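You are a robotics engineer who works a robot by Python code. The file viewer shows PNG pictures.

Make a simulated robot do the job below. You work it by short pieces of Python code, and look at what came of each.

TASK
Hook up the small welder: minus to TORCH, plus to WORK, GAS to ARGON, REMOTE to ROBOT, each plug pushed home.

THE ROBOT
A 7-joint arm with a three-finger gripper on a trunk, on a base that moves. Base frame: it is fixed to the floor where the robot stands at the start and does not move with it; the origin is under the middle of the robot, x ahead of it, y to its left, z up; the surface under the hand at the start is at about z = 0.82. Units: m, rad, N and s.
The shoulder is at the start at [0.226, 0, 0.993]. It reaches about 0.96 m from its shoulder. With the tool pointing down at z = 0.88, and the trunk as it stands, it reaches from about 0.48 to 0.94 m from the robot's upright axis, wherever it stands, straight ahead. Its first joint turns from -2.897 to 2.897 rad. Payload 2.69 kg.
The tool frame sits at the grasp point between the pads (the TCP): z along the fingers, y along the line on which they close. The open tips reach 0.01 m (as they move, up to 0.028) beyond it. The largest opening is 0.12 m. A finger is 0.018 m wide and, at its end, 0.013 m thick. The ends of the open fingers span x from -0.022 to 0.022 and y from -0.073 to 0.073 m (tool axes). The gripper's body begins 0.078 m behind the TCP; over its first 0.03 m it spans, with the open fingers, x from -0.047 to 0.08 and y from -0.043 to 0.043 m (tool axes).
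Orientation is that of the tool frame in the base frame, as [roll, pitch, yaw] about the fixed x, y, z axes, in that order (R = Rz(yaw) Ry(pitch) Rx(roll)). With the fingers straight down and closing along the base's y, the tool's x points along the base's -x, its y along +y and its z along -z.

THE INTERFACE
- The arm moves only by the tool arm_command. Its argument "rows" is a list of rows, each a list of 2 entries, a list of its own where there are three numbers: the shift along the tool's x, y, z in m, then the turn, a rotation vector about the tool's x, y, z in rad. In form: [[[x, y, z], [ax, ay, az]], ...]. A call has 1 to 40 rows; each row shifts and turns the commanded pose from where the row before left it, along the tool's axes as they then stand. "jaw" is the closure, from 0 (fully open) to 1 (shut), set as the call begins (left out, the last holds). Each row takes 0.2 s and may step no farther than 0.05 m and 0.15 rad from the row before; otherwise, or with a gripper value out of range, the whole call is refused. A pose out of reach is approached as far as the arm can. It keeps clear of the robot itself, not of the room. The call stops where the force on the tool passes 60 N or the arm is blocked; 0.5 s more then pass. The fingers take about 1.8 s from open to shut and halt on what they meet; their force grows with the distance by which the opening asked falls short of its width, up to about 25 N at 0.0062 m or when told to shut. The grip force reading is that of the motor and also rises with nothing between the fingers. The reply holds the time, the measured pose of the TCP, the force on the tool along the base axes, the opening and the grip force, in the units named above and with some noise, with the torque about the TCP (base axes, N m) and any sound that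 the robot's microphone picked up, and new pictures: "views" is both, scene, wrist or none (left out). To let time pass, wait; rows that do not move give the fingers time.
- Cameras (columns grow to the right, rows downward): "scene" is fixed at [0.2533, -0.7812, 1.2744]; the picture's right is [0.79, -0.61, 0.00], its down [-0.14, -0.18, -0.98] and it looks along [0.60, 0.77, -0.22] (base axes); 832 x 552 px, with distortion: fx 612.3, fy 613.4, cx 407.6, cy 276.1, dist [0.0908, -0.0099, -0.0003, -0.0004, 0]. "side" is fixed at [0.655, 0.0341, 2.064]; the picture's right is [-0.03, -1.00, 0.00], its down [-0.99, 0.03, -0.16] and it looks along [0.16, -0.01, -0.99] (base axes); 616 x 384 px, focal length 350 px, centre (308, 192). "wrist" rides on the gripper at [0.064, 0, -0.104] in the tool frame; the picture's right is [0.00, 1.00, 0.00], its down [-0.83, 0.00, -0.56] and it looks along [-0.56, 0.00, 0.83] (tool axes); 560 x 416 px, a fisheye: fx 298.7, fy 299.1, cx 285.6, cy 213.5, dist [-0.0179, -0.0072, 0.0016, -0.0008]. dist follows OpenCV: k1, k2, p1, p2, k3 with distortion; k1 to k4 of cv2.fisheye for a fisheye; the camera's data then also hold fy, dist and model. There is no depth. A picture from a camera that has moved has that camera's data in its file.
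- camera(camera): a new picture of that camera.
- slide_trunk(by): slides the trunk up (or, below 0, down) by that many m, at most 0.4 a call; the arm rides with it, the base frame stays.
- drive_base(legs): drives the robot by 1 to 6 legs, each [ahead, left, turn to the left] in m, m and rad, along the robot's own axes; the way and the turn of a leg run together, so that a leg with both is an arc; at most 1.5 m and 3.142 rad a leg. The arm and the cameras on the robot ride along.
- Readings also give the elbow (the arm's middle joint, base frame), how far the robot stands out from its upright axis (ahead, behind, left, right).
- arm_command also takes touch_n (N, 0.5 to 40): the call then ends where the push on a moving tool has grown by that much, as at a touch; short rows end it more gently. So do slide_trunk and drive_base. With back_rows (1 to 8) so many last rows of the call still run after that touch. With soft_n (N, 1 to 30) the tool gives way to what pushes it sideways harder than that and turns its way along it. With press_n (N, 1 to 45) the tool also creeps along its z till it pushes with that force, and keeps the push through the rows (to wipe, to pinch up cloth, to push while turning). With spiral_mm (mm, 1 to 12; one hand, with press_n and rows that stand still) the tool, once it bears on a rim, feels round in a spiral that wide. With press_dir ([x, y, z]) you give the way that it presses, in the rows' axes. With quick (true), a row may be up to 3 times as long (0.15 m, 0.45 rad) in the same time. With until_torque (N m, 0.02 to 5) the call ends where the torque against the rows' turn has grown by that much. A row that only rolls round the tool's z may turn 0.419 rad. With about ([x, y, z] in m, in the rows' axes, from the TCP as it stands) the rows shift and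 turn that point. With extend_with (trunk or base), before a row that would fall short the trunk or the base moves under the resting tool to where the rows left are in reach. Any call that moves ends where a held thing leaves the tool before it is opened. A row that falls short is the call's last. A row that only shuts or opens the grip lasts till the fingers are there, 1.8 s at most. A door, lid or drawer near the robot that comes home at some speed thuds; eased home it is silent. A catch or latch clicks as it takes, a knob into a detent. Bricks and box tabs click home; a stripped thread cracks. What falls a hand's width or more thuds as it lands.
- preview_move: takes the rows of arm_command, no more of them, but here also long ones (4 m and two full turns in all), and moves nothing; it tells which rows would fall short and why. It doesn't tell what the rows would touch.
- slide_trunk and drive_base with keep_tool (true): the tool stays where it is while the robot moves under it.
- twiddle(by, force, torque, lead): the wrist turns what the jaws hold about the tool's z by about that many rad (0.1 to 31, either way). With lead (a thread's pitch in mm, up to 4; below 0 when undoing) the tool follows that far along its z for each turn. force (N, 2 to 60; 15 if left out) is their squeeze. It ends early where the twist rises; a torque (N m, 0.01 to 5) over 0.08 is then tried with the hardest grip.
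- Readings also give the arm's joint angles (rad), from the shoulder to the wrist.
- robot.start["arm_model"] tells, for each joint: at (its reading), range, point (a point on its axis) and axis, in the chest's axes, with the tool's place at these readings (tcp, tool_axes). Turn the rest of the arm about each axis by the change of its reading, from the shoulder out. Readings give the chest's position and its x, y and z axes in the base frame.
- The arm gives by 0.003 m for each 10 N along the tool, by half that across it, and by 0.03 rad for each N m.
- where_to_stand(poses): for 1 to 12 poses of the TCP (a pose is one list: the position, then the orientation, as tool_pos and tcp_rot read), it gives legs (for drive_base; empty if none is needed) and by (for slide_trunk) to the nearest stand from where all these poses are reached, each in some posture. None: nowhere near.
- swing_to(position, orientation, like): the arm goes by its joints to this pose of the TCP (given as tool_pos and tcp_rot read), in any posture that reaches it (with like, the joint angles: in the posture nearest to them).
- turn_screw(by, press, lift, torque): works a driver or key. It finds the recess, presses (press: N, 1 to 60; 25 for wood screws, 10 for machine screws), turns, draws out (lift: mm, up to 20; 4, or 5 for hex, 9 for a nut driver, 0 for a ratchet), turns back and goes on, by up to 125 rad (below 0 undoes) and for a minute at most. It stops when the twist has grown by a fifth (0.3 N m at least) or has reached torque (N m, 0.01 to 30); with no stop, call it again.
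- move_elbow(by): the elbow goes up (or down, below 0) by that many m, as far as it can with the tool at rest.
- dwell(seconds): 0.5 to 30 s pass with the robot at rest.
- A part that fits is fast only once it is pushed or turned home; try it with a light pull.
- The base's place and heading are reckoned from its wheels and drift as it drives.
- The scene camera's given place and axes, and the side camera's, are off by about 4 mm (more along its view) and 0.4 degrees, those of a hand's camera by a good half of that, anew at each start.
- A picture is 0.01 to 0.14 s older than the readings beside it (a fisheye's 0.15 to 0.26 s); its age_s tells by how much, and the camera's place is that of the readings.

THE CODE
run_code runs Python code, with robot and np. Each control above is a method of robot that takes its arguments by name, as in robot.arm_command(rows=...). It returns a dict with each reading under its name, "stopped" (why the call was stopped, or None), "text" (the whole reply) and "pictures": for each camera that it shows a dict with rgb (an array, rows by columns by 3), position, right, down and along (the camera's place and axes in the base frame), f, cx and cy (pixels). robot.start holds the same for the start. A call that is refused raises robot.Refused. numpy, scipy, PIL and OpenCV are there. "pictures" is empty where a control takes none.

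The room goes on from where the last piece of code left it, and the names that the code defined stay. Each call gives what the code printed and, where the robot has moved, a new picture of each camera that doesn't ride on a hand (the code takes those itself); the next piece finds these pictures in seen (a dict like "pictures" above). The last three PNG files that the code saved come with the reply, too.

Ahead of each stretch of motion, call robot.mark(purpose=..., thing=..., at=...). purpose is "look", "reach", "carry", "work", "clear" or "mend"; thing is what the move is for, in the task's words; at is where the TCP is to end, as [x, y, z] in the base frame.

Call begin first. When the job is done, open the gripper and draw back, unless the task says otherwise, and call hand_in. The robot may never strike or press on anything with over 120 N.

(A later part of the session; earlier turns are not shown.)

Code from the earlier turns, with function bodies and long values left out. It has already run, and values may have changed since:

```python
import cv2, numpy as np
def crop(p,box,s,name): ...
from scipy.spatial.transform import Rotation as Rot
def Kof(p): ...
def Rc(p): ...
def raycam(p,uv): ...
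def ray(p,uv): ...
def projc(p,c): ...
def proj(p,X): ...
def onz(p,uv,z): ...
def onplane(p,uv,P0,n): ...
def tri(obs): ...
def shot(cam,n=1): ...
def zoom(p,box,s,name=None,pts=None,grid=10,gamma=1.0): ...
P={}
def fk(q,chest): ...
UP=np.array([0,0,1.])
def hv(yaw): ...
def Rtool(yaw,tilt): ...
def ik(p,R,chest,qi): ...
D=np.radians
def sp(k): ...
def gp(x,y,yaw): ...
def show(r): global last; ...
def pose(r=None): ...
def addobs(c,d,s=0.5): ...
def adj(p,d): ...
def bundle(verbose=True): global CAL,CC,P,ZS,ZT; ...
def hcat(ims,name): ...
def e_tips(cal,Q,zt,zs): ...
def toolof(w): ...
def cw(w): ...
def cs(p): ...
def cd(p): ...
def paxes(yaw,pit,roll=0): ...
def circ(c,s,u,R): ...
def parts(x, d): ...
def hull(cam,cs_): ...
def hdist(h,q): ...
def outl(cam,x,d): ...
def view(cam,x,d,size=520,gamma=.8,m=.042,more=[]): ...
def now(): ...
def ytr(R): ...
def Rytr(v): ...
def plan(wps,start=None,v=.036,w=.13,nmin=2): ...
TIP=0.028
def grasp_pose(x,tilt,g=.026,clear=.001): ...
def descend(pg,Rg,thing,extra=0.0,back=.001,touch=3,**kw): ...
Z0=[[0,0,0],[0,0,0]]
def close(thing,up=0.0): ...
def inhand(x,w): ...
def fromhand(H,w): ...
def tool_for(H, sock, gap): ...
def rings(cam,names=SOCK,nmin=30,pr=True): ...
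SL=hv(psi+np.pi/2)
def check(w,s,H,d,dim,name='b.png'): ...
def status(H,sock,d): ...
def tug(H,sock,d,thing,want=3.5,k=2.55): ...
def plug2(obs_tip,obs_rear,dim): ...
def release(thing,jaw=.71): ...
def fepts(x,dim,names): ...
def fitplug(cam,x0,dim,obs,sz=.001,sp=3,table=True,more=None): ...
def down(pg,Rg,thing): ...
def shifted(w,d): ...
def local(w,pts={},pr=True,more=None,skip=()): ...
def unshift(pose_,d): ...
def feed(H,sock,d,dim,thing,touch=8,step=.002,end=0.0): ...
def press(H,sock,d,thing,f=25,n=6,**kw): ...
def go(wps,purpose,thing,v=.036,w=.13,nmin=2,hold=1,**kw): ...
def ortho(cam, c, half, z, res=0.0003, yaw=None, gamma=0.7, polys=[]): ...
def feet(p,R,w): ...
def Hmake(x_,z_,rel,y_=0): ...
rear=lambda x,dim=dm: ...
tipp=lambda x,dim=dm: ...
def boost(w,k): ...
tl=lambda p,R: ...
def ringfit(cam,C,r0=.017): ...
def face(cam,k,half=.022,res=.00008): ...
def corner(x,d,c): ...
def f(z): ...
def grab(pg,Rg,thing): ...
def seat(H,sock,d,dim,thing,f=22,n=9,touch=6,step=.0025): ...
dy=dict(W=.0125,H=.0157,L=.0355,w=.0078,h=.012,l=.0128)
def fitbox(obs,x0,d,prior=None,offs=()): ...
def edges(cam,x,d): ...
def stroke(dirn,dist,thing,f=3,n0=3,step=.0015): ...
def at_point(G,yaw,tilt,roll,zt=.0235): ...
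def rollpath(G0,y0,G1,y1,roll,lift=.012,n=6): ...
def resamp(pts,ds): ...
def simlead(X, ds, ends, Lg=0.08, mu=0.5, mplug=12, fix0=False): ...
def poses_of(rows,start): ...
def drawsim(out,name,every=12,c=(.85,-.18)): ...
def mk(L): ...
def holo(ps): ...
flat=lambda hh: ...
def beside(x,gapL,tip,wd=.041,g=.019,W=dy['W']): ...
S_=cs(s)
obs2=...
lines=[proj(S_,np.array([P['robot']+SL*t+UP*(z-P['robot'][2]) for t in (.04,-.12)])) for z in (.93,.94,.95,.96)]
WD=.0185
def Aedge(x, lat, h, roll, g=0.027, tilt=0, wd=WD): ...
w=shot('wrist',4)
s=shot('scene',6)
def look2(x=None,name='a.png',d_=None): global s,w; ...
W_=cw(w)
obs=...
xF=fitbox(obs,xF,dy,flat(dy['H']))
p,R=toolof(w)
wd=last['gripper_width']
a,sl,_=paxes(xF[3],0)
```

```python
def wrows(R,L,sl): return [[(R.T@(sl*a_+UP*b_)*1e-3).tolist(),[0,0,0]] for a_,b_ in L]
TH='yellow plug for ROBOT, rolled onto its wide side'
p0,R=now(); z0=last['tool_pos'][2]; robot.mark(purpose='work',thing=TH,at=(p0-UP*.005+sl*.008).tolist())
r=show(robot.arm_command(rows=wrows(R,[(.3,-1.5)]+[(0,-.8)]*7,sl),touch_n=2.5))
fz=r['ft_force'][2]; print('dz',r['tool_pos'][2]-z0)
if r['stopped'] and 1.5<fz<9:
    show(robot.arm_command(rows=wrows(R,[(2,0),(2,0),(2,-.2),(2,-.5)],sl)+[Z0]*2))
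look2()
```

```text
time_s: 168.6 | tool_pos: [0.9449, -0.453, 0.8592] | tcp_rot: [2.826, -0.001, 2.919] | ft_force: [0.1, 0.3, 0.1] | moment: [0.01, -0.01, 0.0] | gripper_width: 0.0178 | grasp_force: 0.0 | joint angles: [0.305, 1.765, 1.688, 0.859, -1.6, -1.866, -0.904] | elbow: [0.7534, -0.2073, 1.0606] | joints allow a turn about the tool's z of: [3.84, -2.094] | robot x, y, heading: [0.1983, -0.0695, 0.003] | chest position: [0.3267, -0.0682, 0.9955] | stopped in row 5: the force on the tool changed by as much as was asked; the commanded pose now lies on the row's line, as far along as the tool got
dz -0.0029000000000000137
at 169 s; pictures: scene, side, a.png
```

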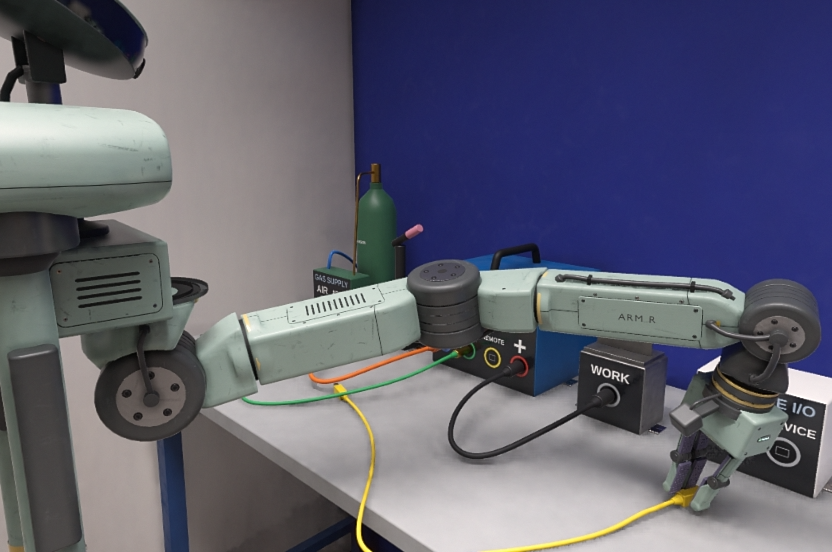

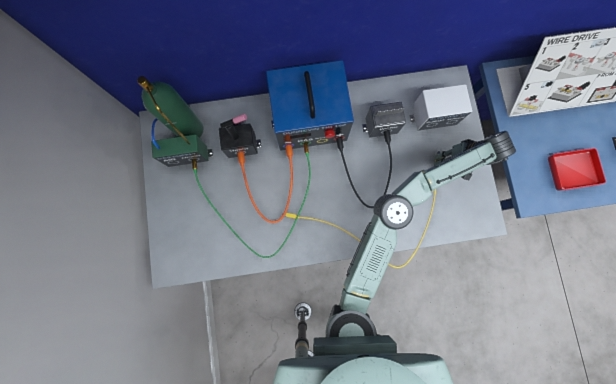

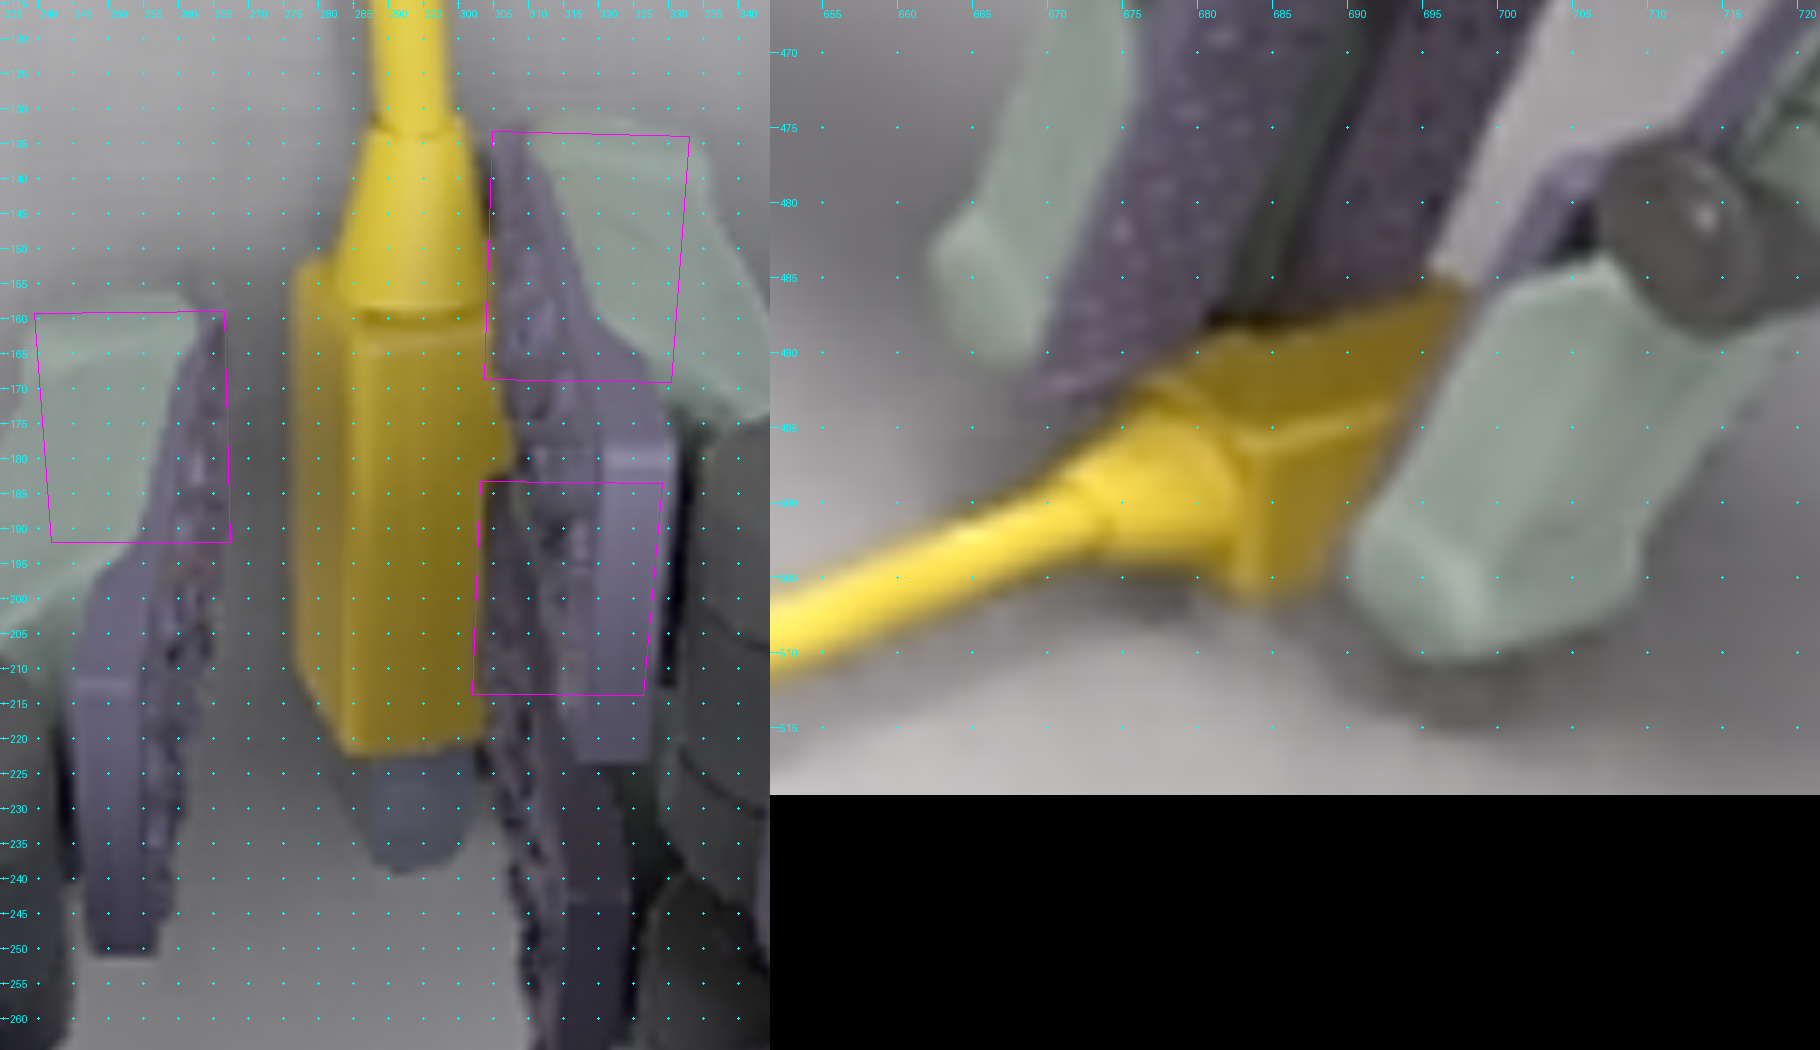

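```python
p0,R=now(); zt0=last['tool_pos'][2]
show(robot.arm_command(rows=wrows(R,[(0,-1.4),(.6,0),(2,0),(2,0),(2,-.2),(2,-.5)],sl)+[Z0]*2))
look2()
```

```text
time_s: 170.2 | tool_pos: [0.9461, -0.4443, 0.8584] | tcp_rot: [2.822, -0.002, 2.921] | ft_force: [0.0, 0.3, 3.4] | mean force: [0.51, 0.8, 2.65] | moment: [0.1, -0.03, -0.02] | gripper_width: 0.0185 | grasp_force: 0.4 | joint angles: [0.276, 1.765, 1.681, 0.895, -1.599, -1.864, -0.913] | elbow: [0.7591, -0.1995, 1.0609] | joints allow a turn about the tool's z of: [3.84, -2.094] | robot x, y, heading: [0.1984, -0.0695, 0.003] | chest position: [0.3266, -0.0682, 0.9956]
at 170 s; pictures: scene, side, a.png
```

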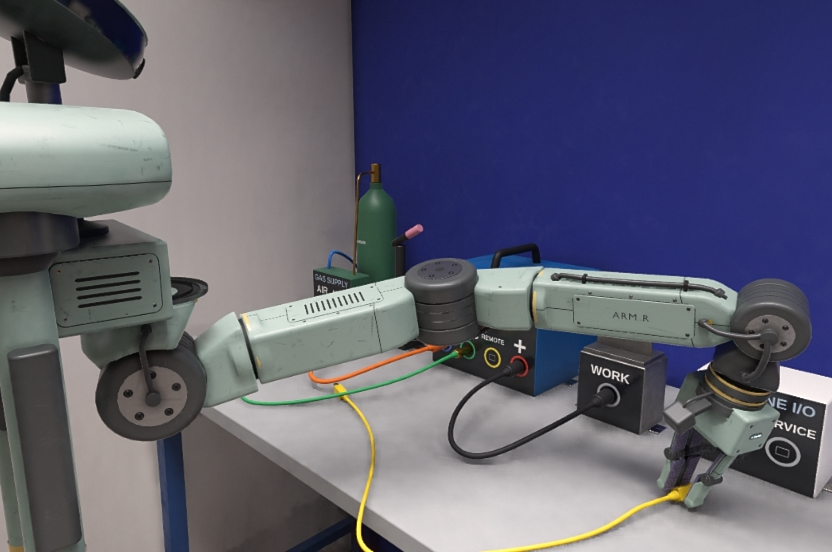

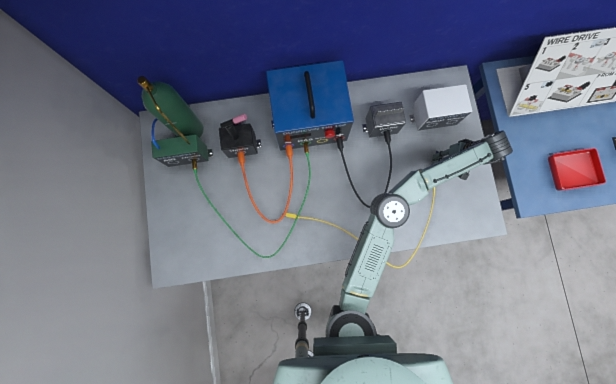

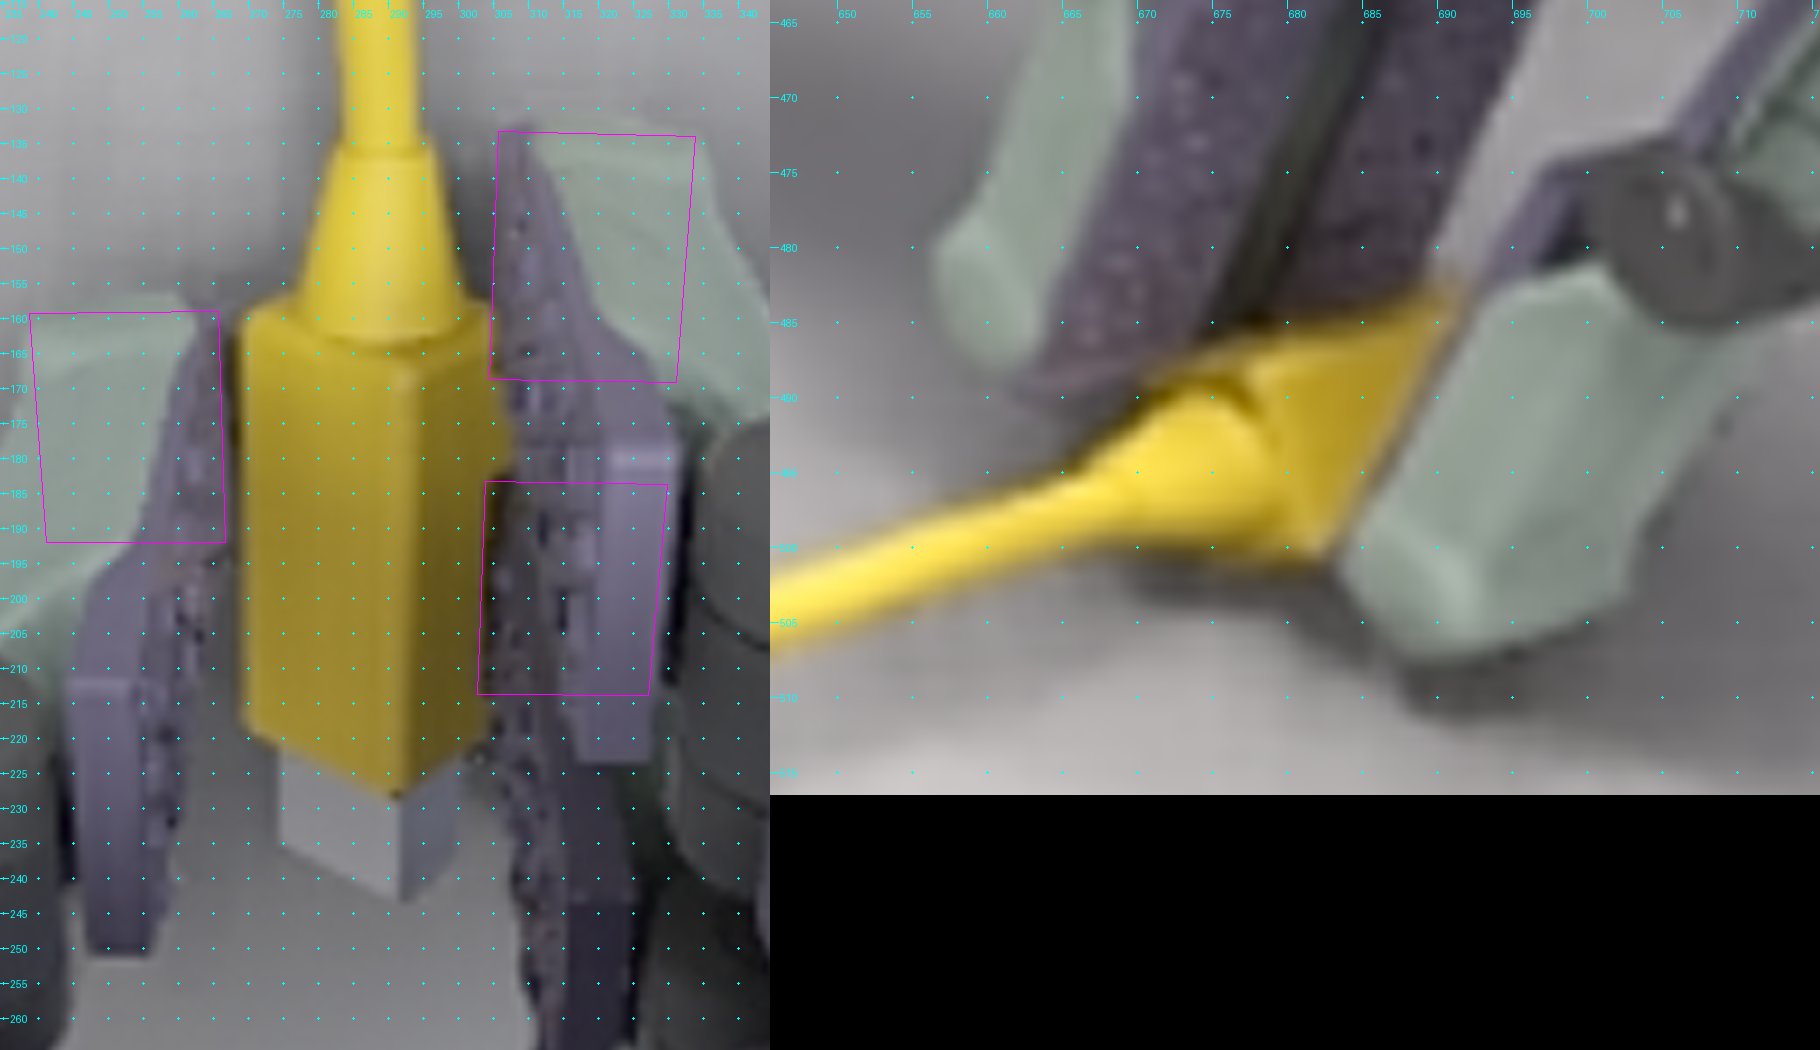

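```python
def arc_rows(L,roll0,yaw,tilt=0,wd=.018):
    off=np.array([0,wd/2,TIP]); sl=hv(yaw+np.pi/2); R=Rytr([yaw,tilt,D(roll0)]); p=-R@off; rows=[]
    for l_,h_,r_ in L:
        R1=Rytr([yaw,tilt,D(r_)]); p1=(sl*l_+UP*h_)*1e-3-R1@off
        rows.append([(R.T@(p1-p)).tolist(),Rot.from_matrix(R.T@R1).as_rotvec().tolist()]); p,R=p1,R1
    return rows
L2=[(l_,h_-13.6,r_) for l_,h_,r_ in [(2,12.8,18),(3.6,11.7,18),(5.1,10.4,17),(6.3,9.0,14.5),(7.2,7.2,11),(7.8,5.0,7),(8.2,3.0,3),(8.4,1.3,0)]]
rows=arc_rows(L2,18.1,xF[3]); pe=poses_of(rows,now())[-1][0]
robot.mark(purpose='work',thing=TH,at=pe.tolist())
show(robot.arm_command(rows=rows+[Z0],touch_n=8))
look2()
```

```text
time_s: 172.0 | tool_pos: [0.9496, -0.4381, 0.8579] | tcp_rot: [2.91, -0.001, 2.915] | ft_force: [0.2, -0.4, 2.7] | moment: [0.0, -0.01, -0.04] | gripper_width: 0.0185 | grasp_force: 0.9 | joint angles: [0.195, 1.754, 1.621, 0.983, -1.614, -1.819, -0.93] | elbow: [0.7674, -0.1735, 1.0573] | joints allow a turn about the tool's z of: [3.84, -2.094] | robot x, y, heading: [0.1984, -0.0694, 0.003] | chest position: [0.3267, -0.0679, 0.9955] | stopped in row 6: the force on the tool changed by as much as was asked; the commanded pose now lies on the row's line, as far along as the tool got
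at 172 s; pictures: scene, side, a.png
```

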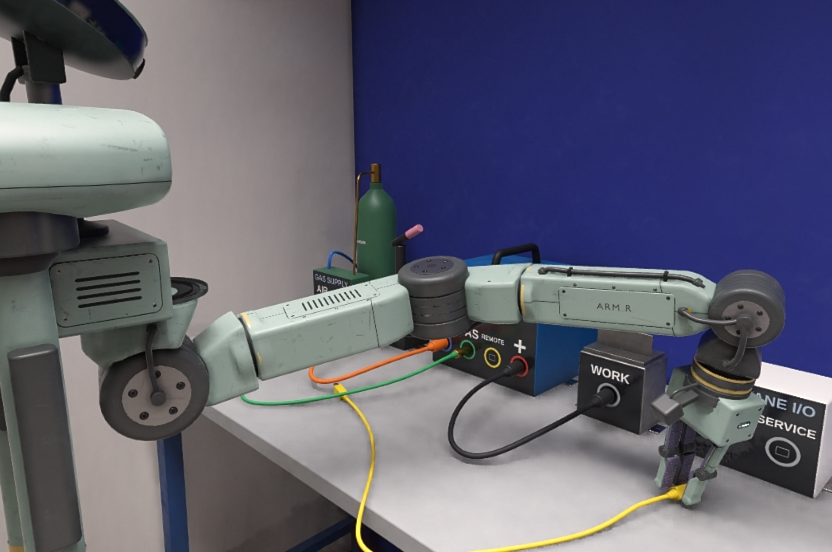

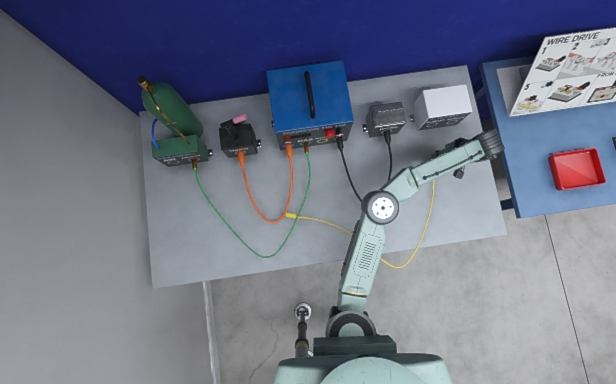

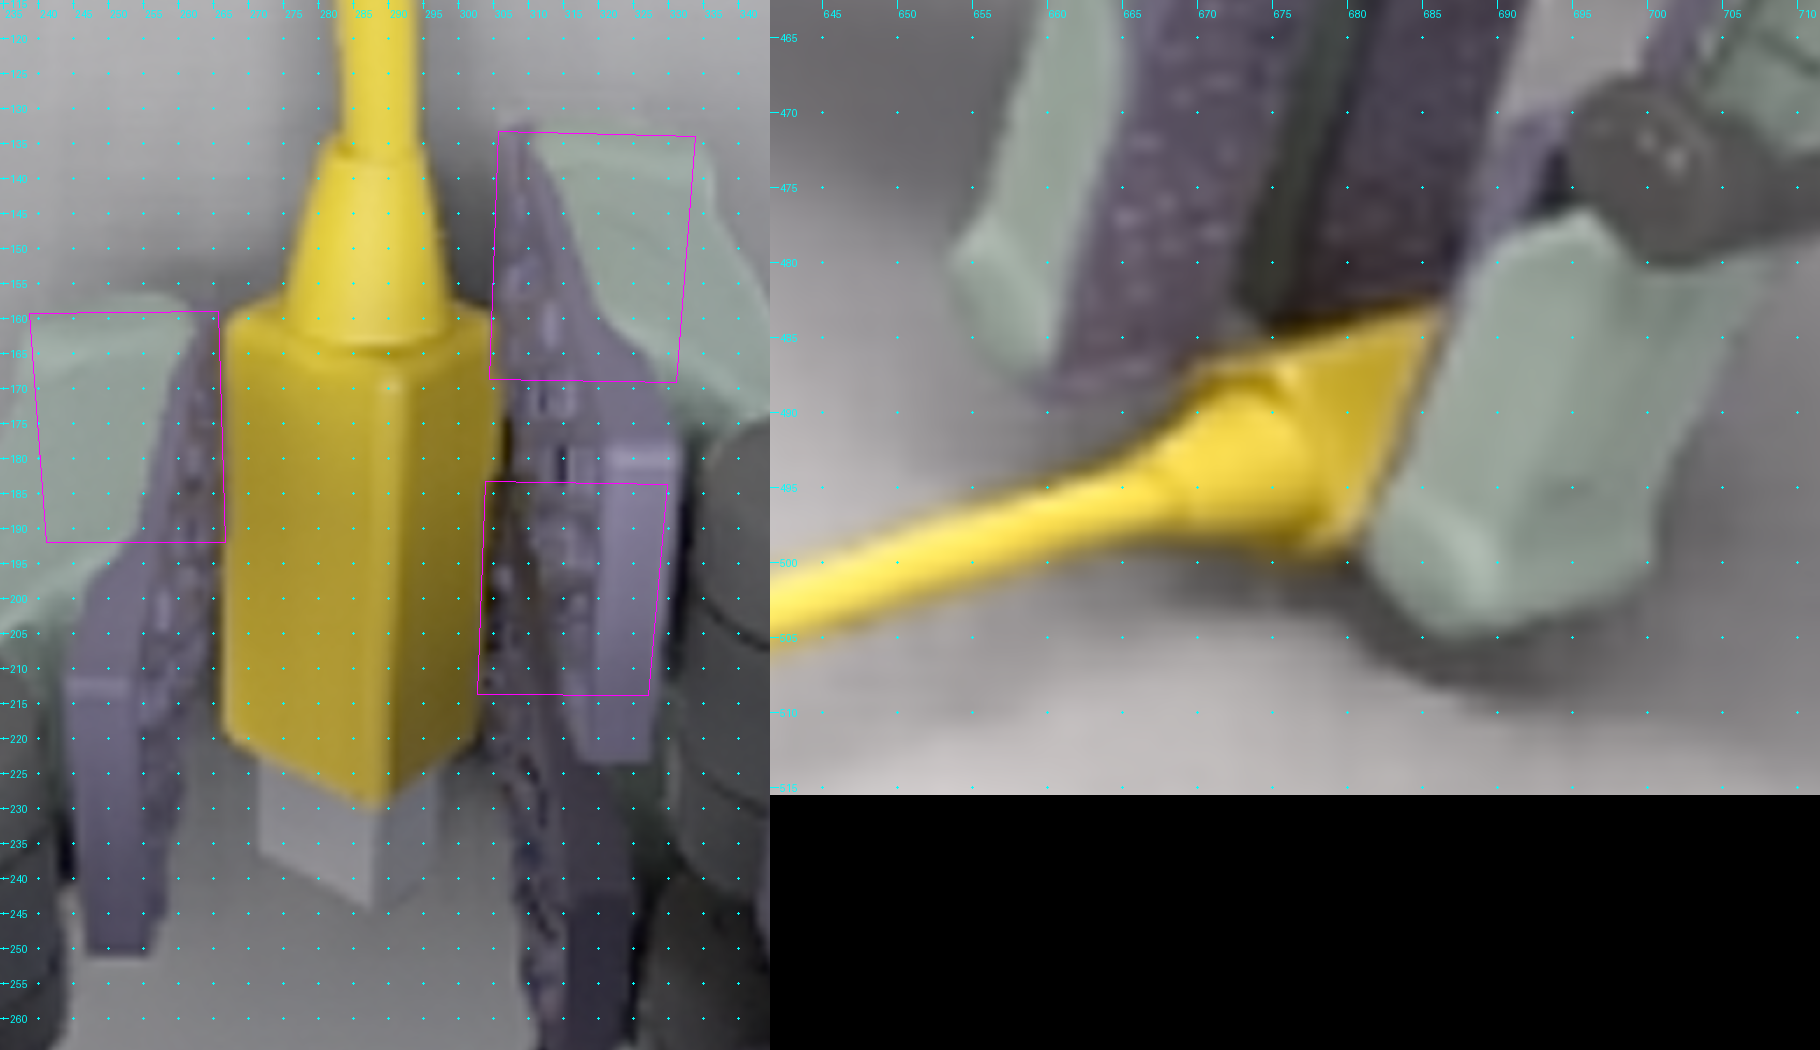

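```python
W_=cw(w)
obs=[(W_,('b',0,-1,1),(287.7,231.3),.7),(W_,('b',1,-1,1),(290.5,169.5),1),(W_,('b',1,-1,-1),(265.7,159.3),.7),(W_,('b',0,-1,-1),(265.8,219.5),.7),(W_,('b',0,1,1),(303.3,220),.8),(W_,('n',1,-1,1),(287.7,244.9),.7),(W_,('n',1,-1,-1),(271.2,236.3),.7),(W_,('n',1,1,1),(297.5,237.3),1)]
xr=fitbox(obs,np.r_[xF[:5],-.7],dy,lambda z:np.array([(z[2]-ZT-.0095)/.0015,z[4]/.02]))
p,R=toolof(w); print(p,np.degrees(ytr(R)))
for nm,c in [('left front',('b',0,1,1)),('left rear',('b',1,1,1)),('right front',('b',0,-1,-1)),('right rear',('b',1,-1,-1)),('ridge',('b',.5,-1,1)),('pivot',('b',.5,1,-1))]: print(nm,((R.T@(corner(xr,dy,c)-p))*1e3).round(1))
look2(xr)
```

```text
fit [ 0.977 -0.438  0.828] [-13.68  -2.03 -37.08] res [ 0.9 -0.5  0.2 -0.4 -0.7 -0.2  0.3 -0.9 -0.4  0.1  0.1  1.1  0.4  0.2 -1.   1.5 -1.2 -1.8]
[ 0.9489 -0.4383  0.8576] [-12.9453   0.0289  13.2339]
left front [-27.5   9.7  30.1]
left rear [ 7.9 10.4 29. ]
right front [-27.1 -10.4  30.5]
right rear [ 8.4 -9.7 29.4]
ridge [-10.    2.1  20. ]
pivot [-9.2 -2.  39.6]
at 172 s; pictures: a.png
```

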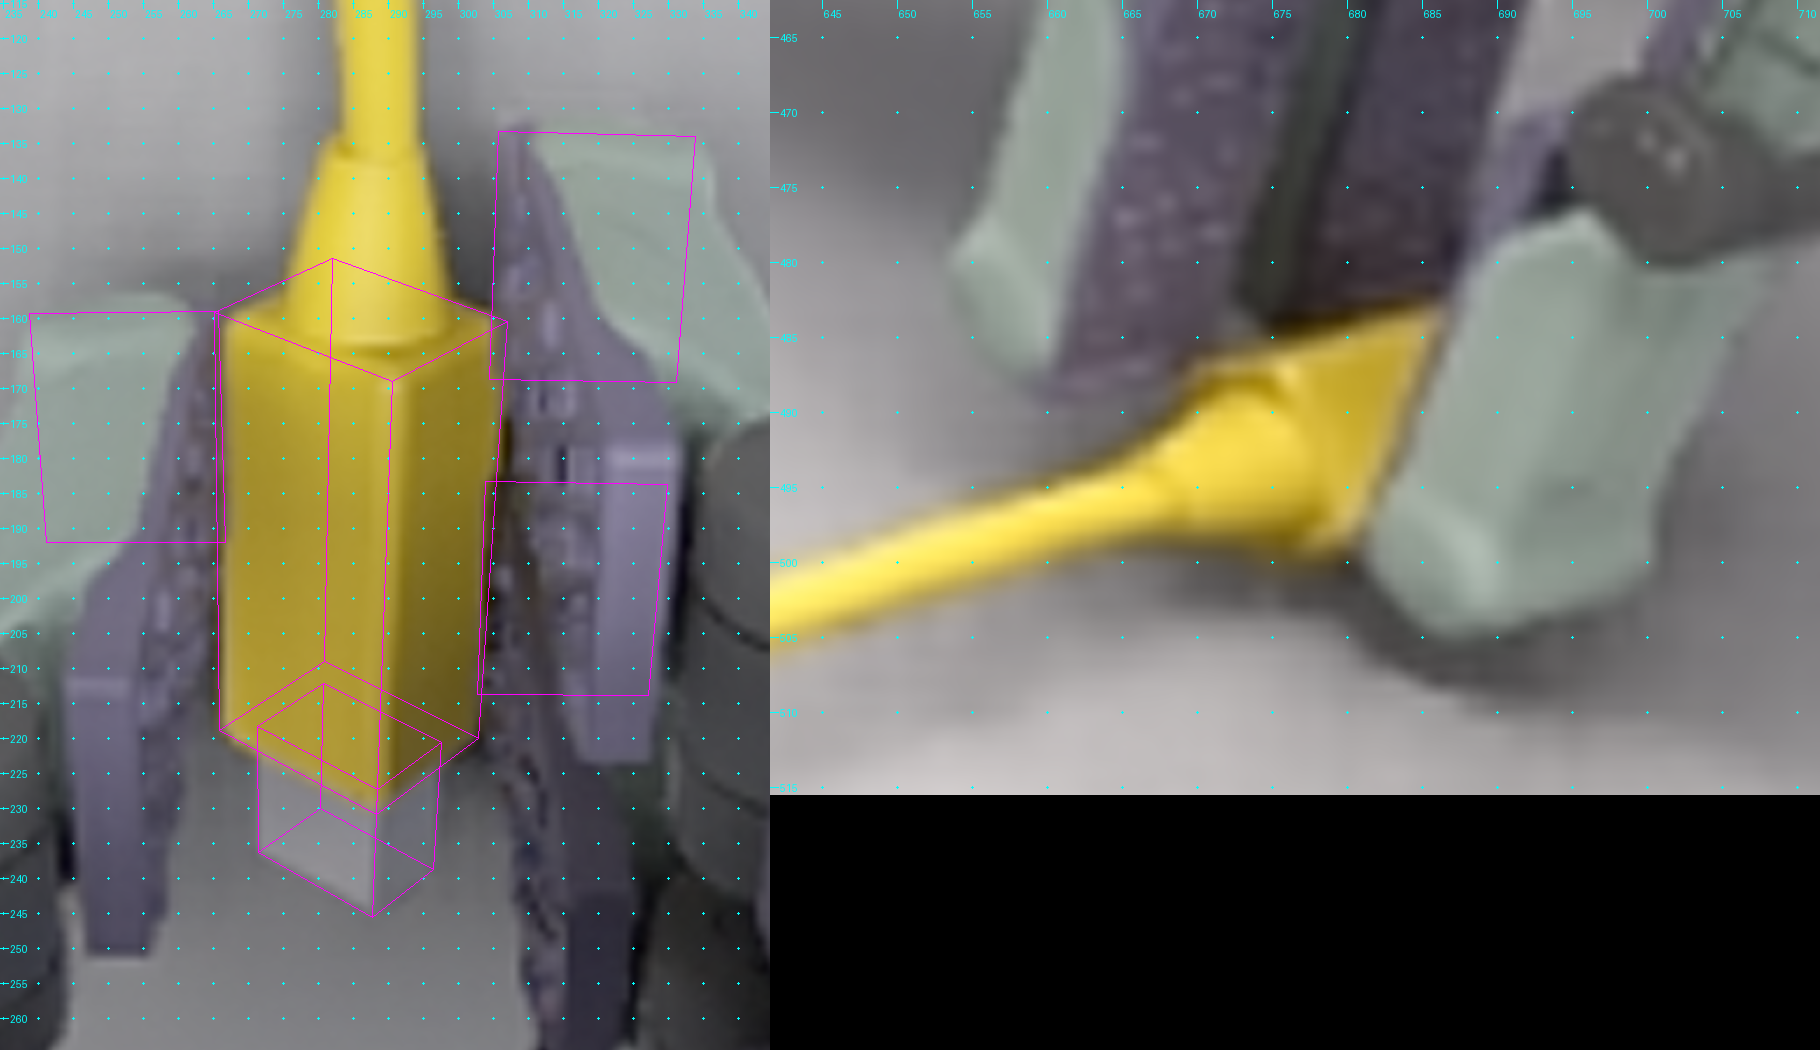

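```python
p,R=now(); piv=np.array([0,-.002,.0388]); ang=D(33)
R1=Rytr(ytr(R)-[0,0,ang]); rv=Rot.from_matrix(R.T@R1).as_rotvec(); print(rv)
robot.mark(purpose='work',thing=TH,at=(p+R@piv-R1@piv).tolist())
fr=np.array([.5,1,1,1,1,1,1,.5]); fr/=fr.sum()
show(robot.arm_command(rows=[[[0,0,0],(rv*f).tolist()] for f in fr]+[Z0],about=piv.tolist(),press_n=3))
look2()
```

```text
[ 0.576   0.     -0.0003]
time_s: 174.0 | tool_pos: [0.9524, -0.4156, 0.8559] | tcp_rot: [-2.796, 0.001, 2.916] | ft_force: [-0.1, 0.5, 3.1] | moment: [-0.09, 0.01, -0.05] | gripper_width: 0.0185 | grasp_force: 0.7 | joint angles: [-0.185, 1.566, 1.344, 1.314, -1.719, -1.515, -0.915] | elbow: [0.7853, -0.0355, 1.0005] | joints allow a turn about the tool's z of: [3.84, -2.094] | robot x, y, heading: [0.1983, -0.0695, 0.003] | chest position: [0.3265, -0.0681, 0.9956]
at 174 s; pictures: scene, side, a.png
```

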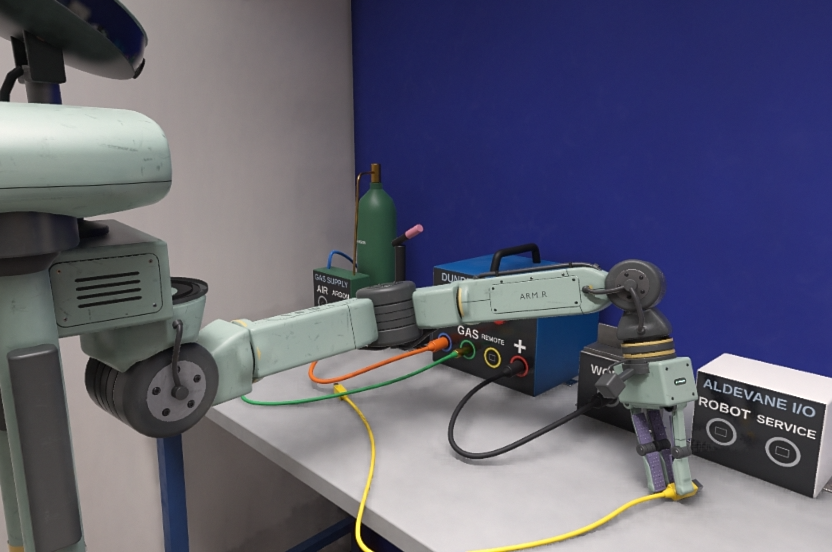

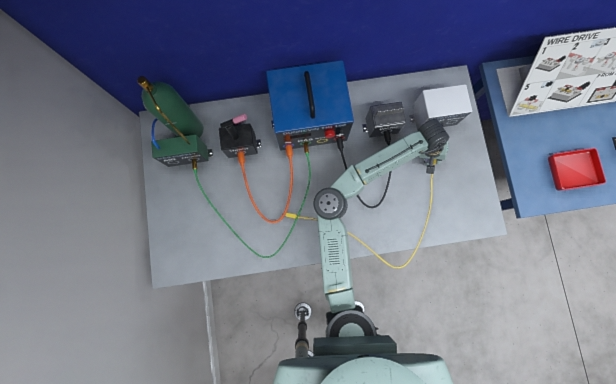

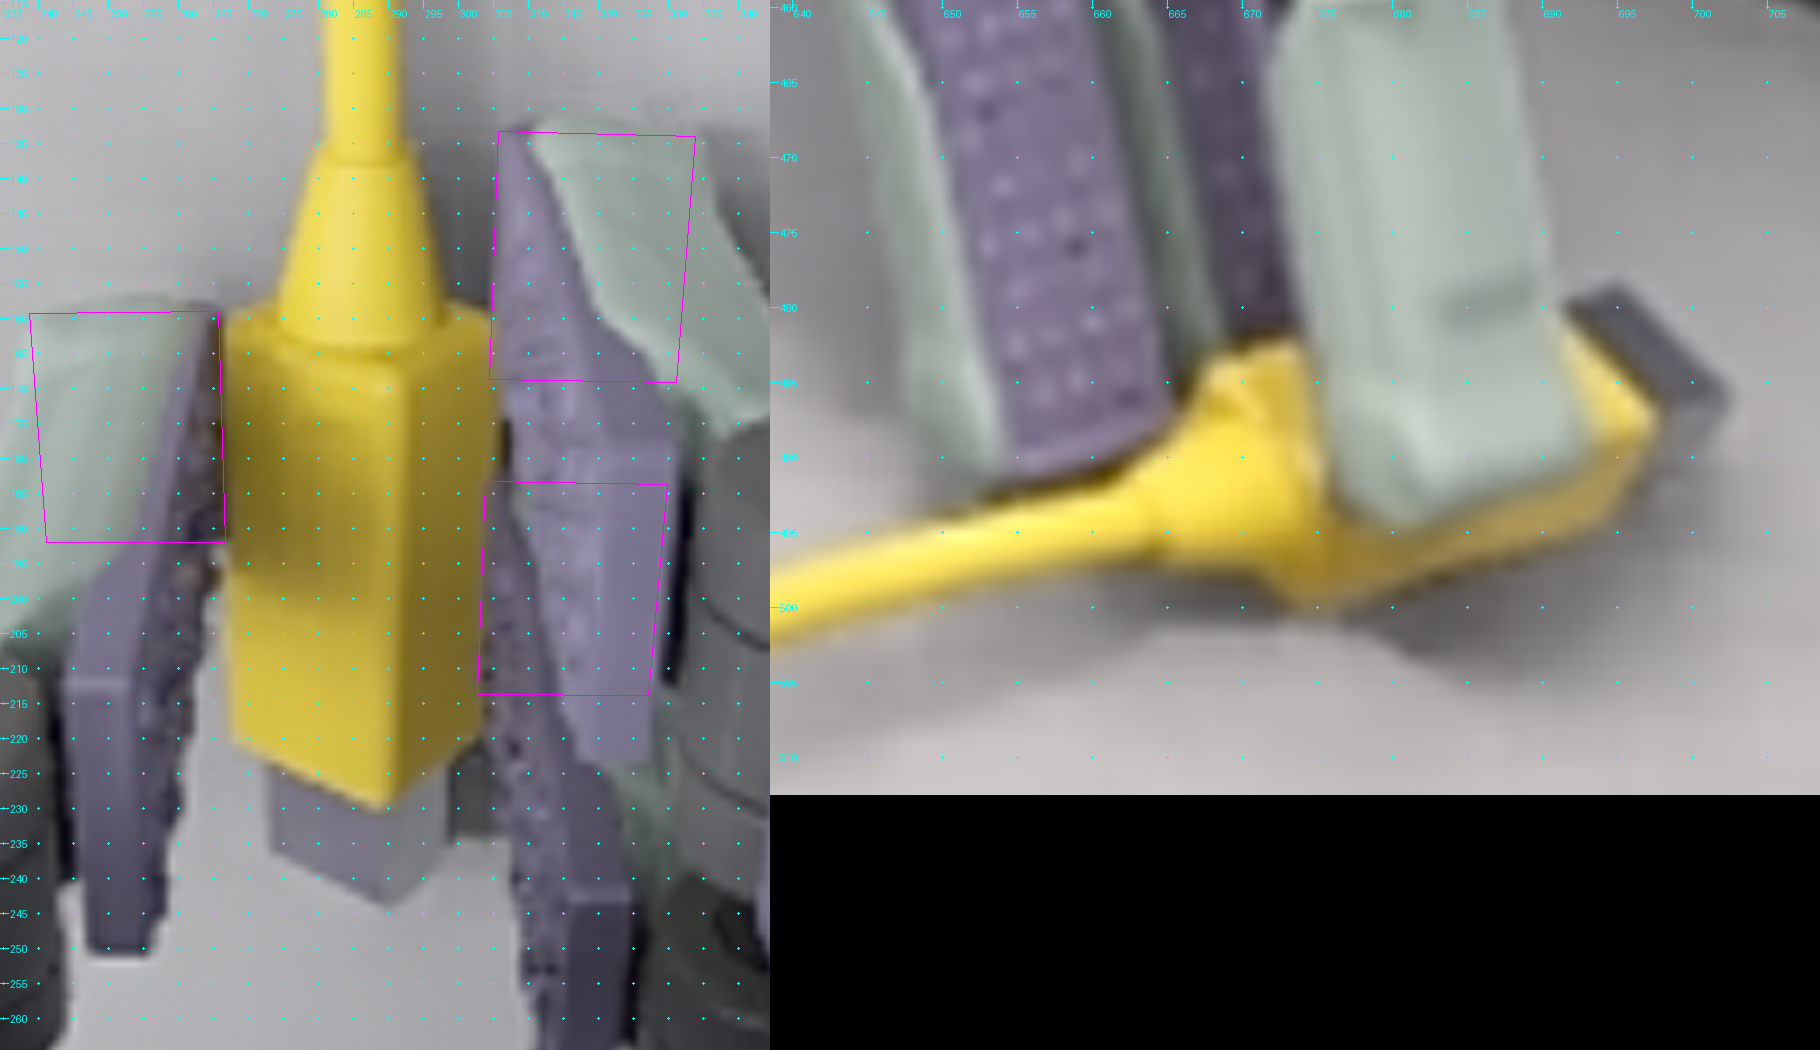

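```python
show(robot.arm_command(rows=[Z0]*2,jaw=1-.0228/.12))
look2()
```

```text
time_s: 174.7 | tool_pos: [0.9535, -0.4159, 0.8533] | tcp_rot: [-2.803, 0.006, 2.916] | ft_force: [0.1, 0.7, 0.4] | mean force: [0.22, -0.15, 1.73] | moment: [0.0, 0.01, 0.02] | gripper_width: 0.0222 | grasp_force: 0.0 | joint angles: [-0.185, 1.566, 1.349, 1.319, -1.714, -1.513, -0.918] | elbow: [0.7853, -0.0355, 1.0005] | joints allow a turn about the tool's z of: [3.84, -2.094] | robot x, y, heading: [0.1983, -0.0695, 0.003] | chest position: [0.3267, -0.0683, 0.9955]
at 175 s; pictures: scene, side, a.png
```

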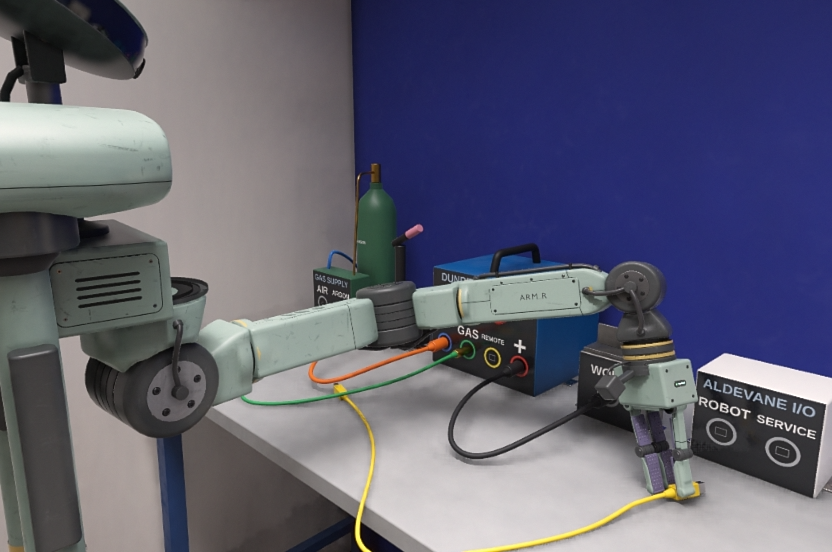

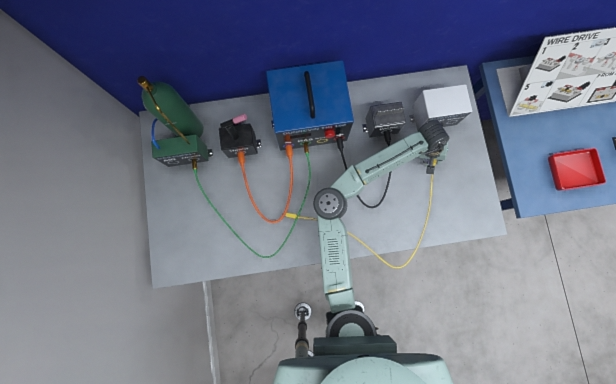

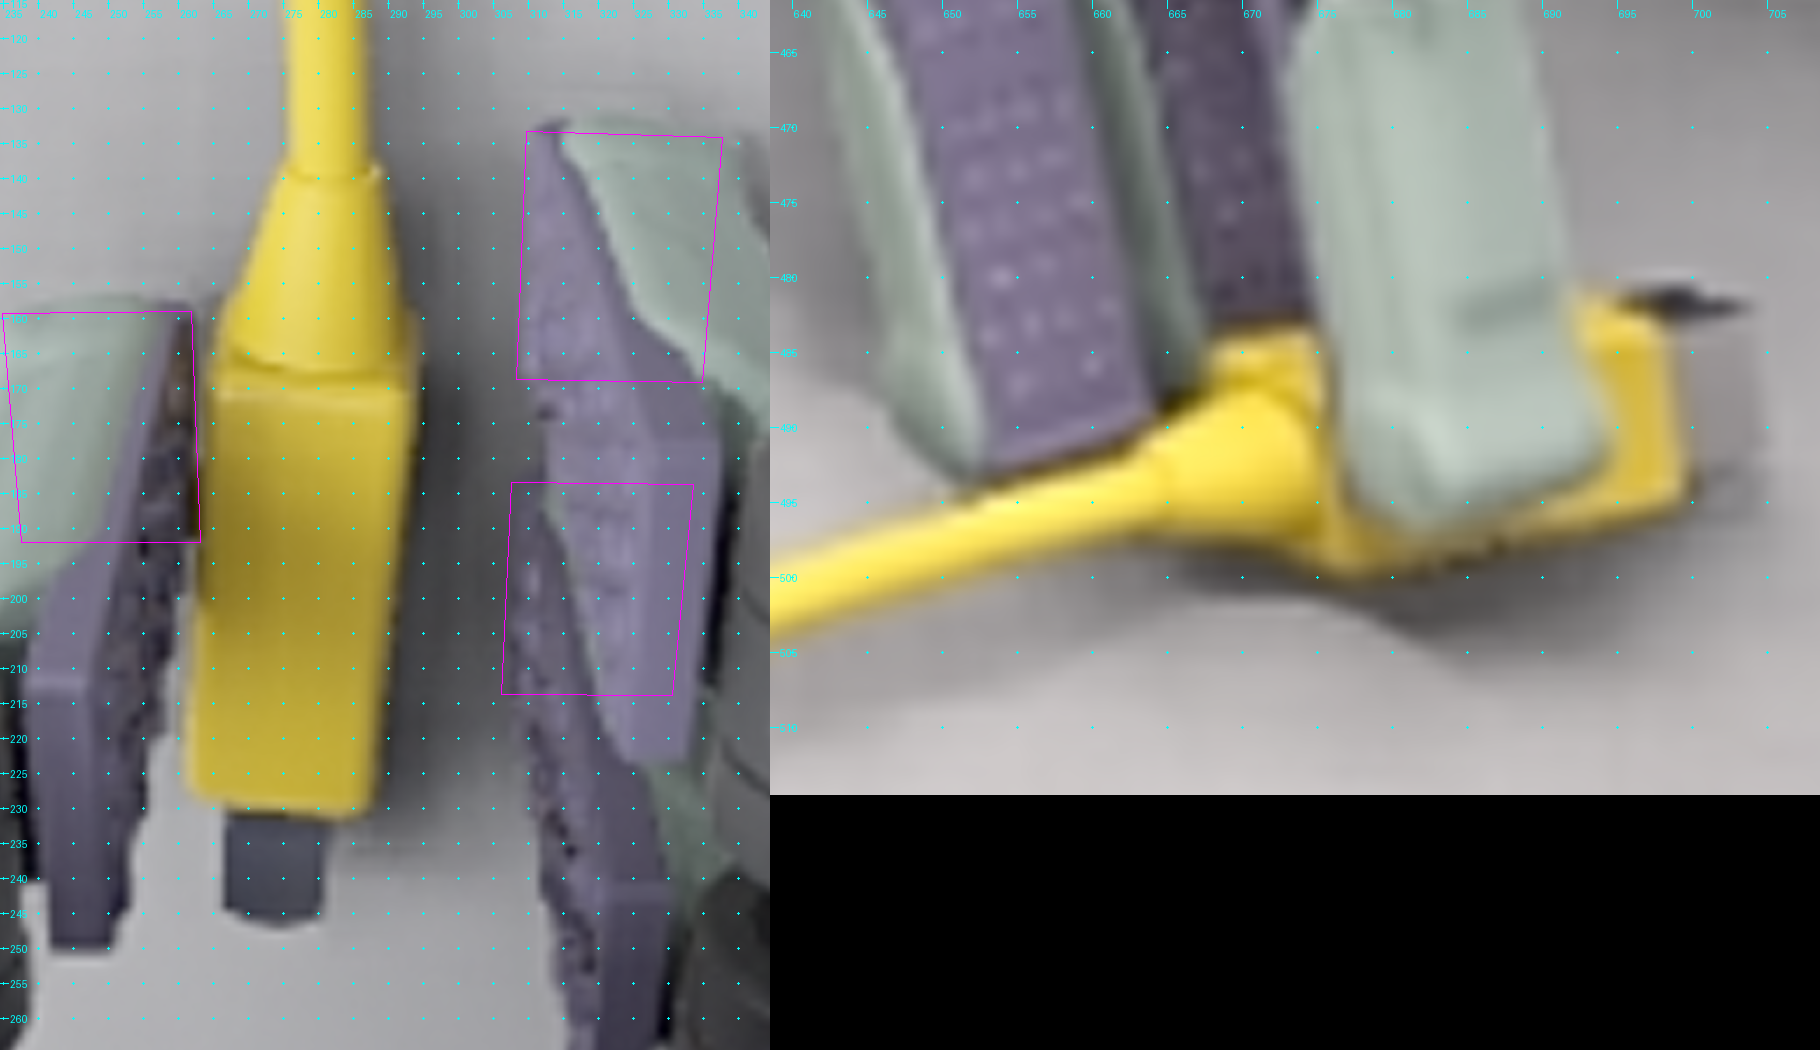

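```python
W_=cw(w)
obs=[(W_,('b',0,-1,1),(262.5,229.7),.7),(W_,('b',1,-1,1),(265.3,170),1),(W_,('b',0,1,1),(287.5,232),.7),(W_,('b',1,1,1),(294.5,172.5),1),(W_,('n',1,-1,1),(266.3,246.3),1),(W_,('n',1,1,1),(281,247.3),1)]
xr=fitbox(obs,np.r_[xF[:5],-.35],dy,lambda z:np.array([(z[2]-ZT-.009)/.0015,z[4]/.02,(z[5]+.35)/.1]))
pv=corner(xr,dy,('b',0,1,-1)); xF=np.r_[pv-hv(xr[3]+np.pi/2)*dy['W']/2,xr[3],0,0]; xF[2]=ZT+.0075; print(xF)
def Bedge(x,lat,h,roll,g=.027,tilt=0,wd=.0192):
    R=Rytr([x[3],tilt,roll]); E=x[:3]-hv(x[3])*g+hv(x[3]+np.pi/2)*lat; E[2]=ZT+h
    return E-R@np.array([0,-wd/2,TIP]),R
p,R=now(); p1,R1=Bedge(xF,-.0025,.0195,D(-24)); print(R.T@(p1-p))
pm=p+R@np.array([0,0,.7*(R.T@(p1-p))[2]])
go([(pm,R),(p1,R1)],'mend',TH,v=.007,w=.06,jaw=1-.0195/.12,hold=2)
look2(xF)
```

```text
fit [ 0.9774 -0.438   0.8289] [-18.33  -1.01 -18.34] res [ 0.6  0.7  0.9 -0.4 -0.8  0.2 -0.6 -0.6  0.3 -0.1 -0.3  0.  -0.2 -0.9  0.3]
[ 0.9763 -0.4406  0.8278 -0.3199  0.      0.    ]
[-0.0024  0.0005 -0.0077]
time_s: 176.2 | tool_pos: [0.9553, -0.4148, 0.8598] | tcp_rot: [-2.717, -0.002, 2.822] | ft_force: [0.6, 0.3, -0.4] | mean force: [-0.44, -0.48, 0.45] | moment: [0.0, -0.01, 0.02] | gripper_width: 0.0193 | grasp_force: 0.1 | joint angles: [-0.195, 1.531, 1.299, 1.278, -1.761, -1.525, -0.777] | elbow: [0.7867, -0.0354, 0.9887] | joints allow a turn about the tool's z of: [3.665, -2.269] | robot x, y, heading: [0.1983, -0.0695, 0.003] | chest position: [0.3267, -0.0683, 0.9955]
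7 rows; now [ 0.9566 -0.4159  0.8621] [-18.12  -0.07 -24.4 ] err mm [ 0.3 -0.6  0.7] deg [ 0.21 -0.07 -0.4 ]
at 176 s; pictures: scene, side, a.png
```

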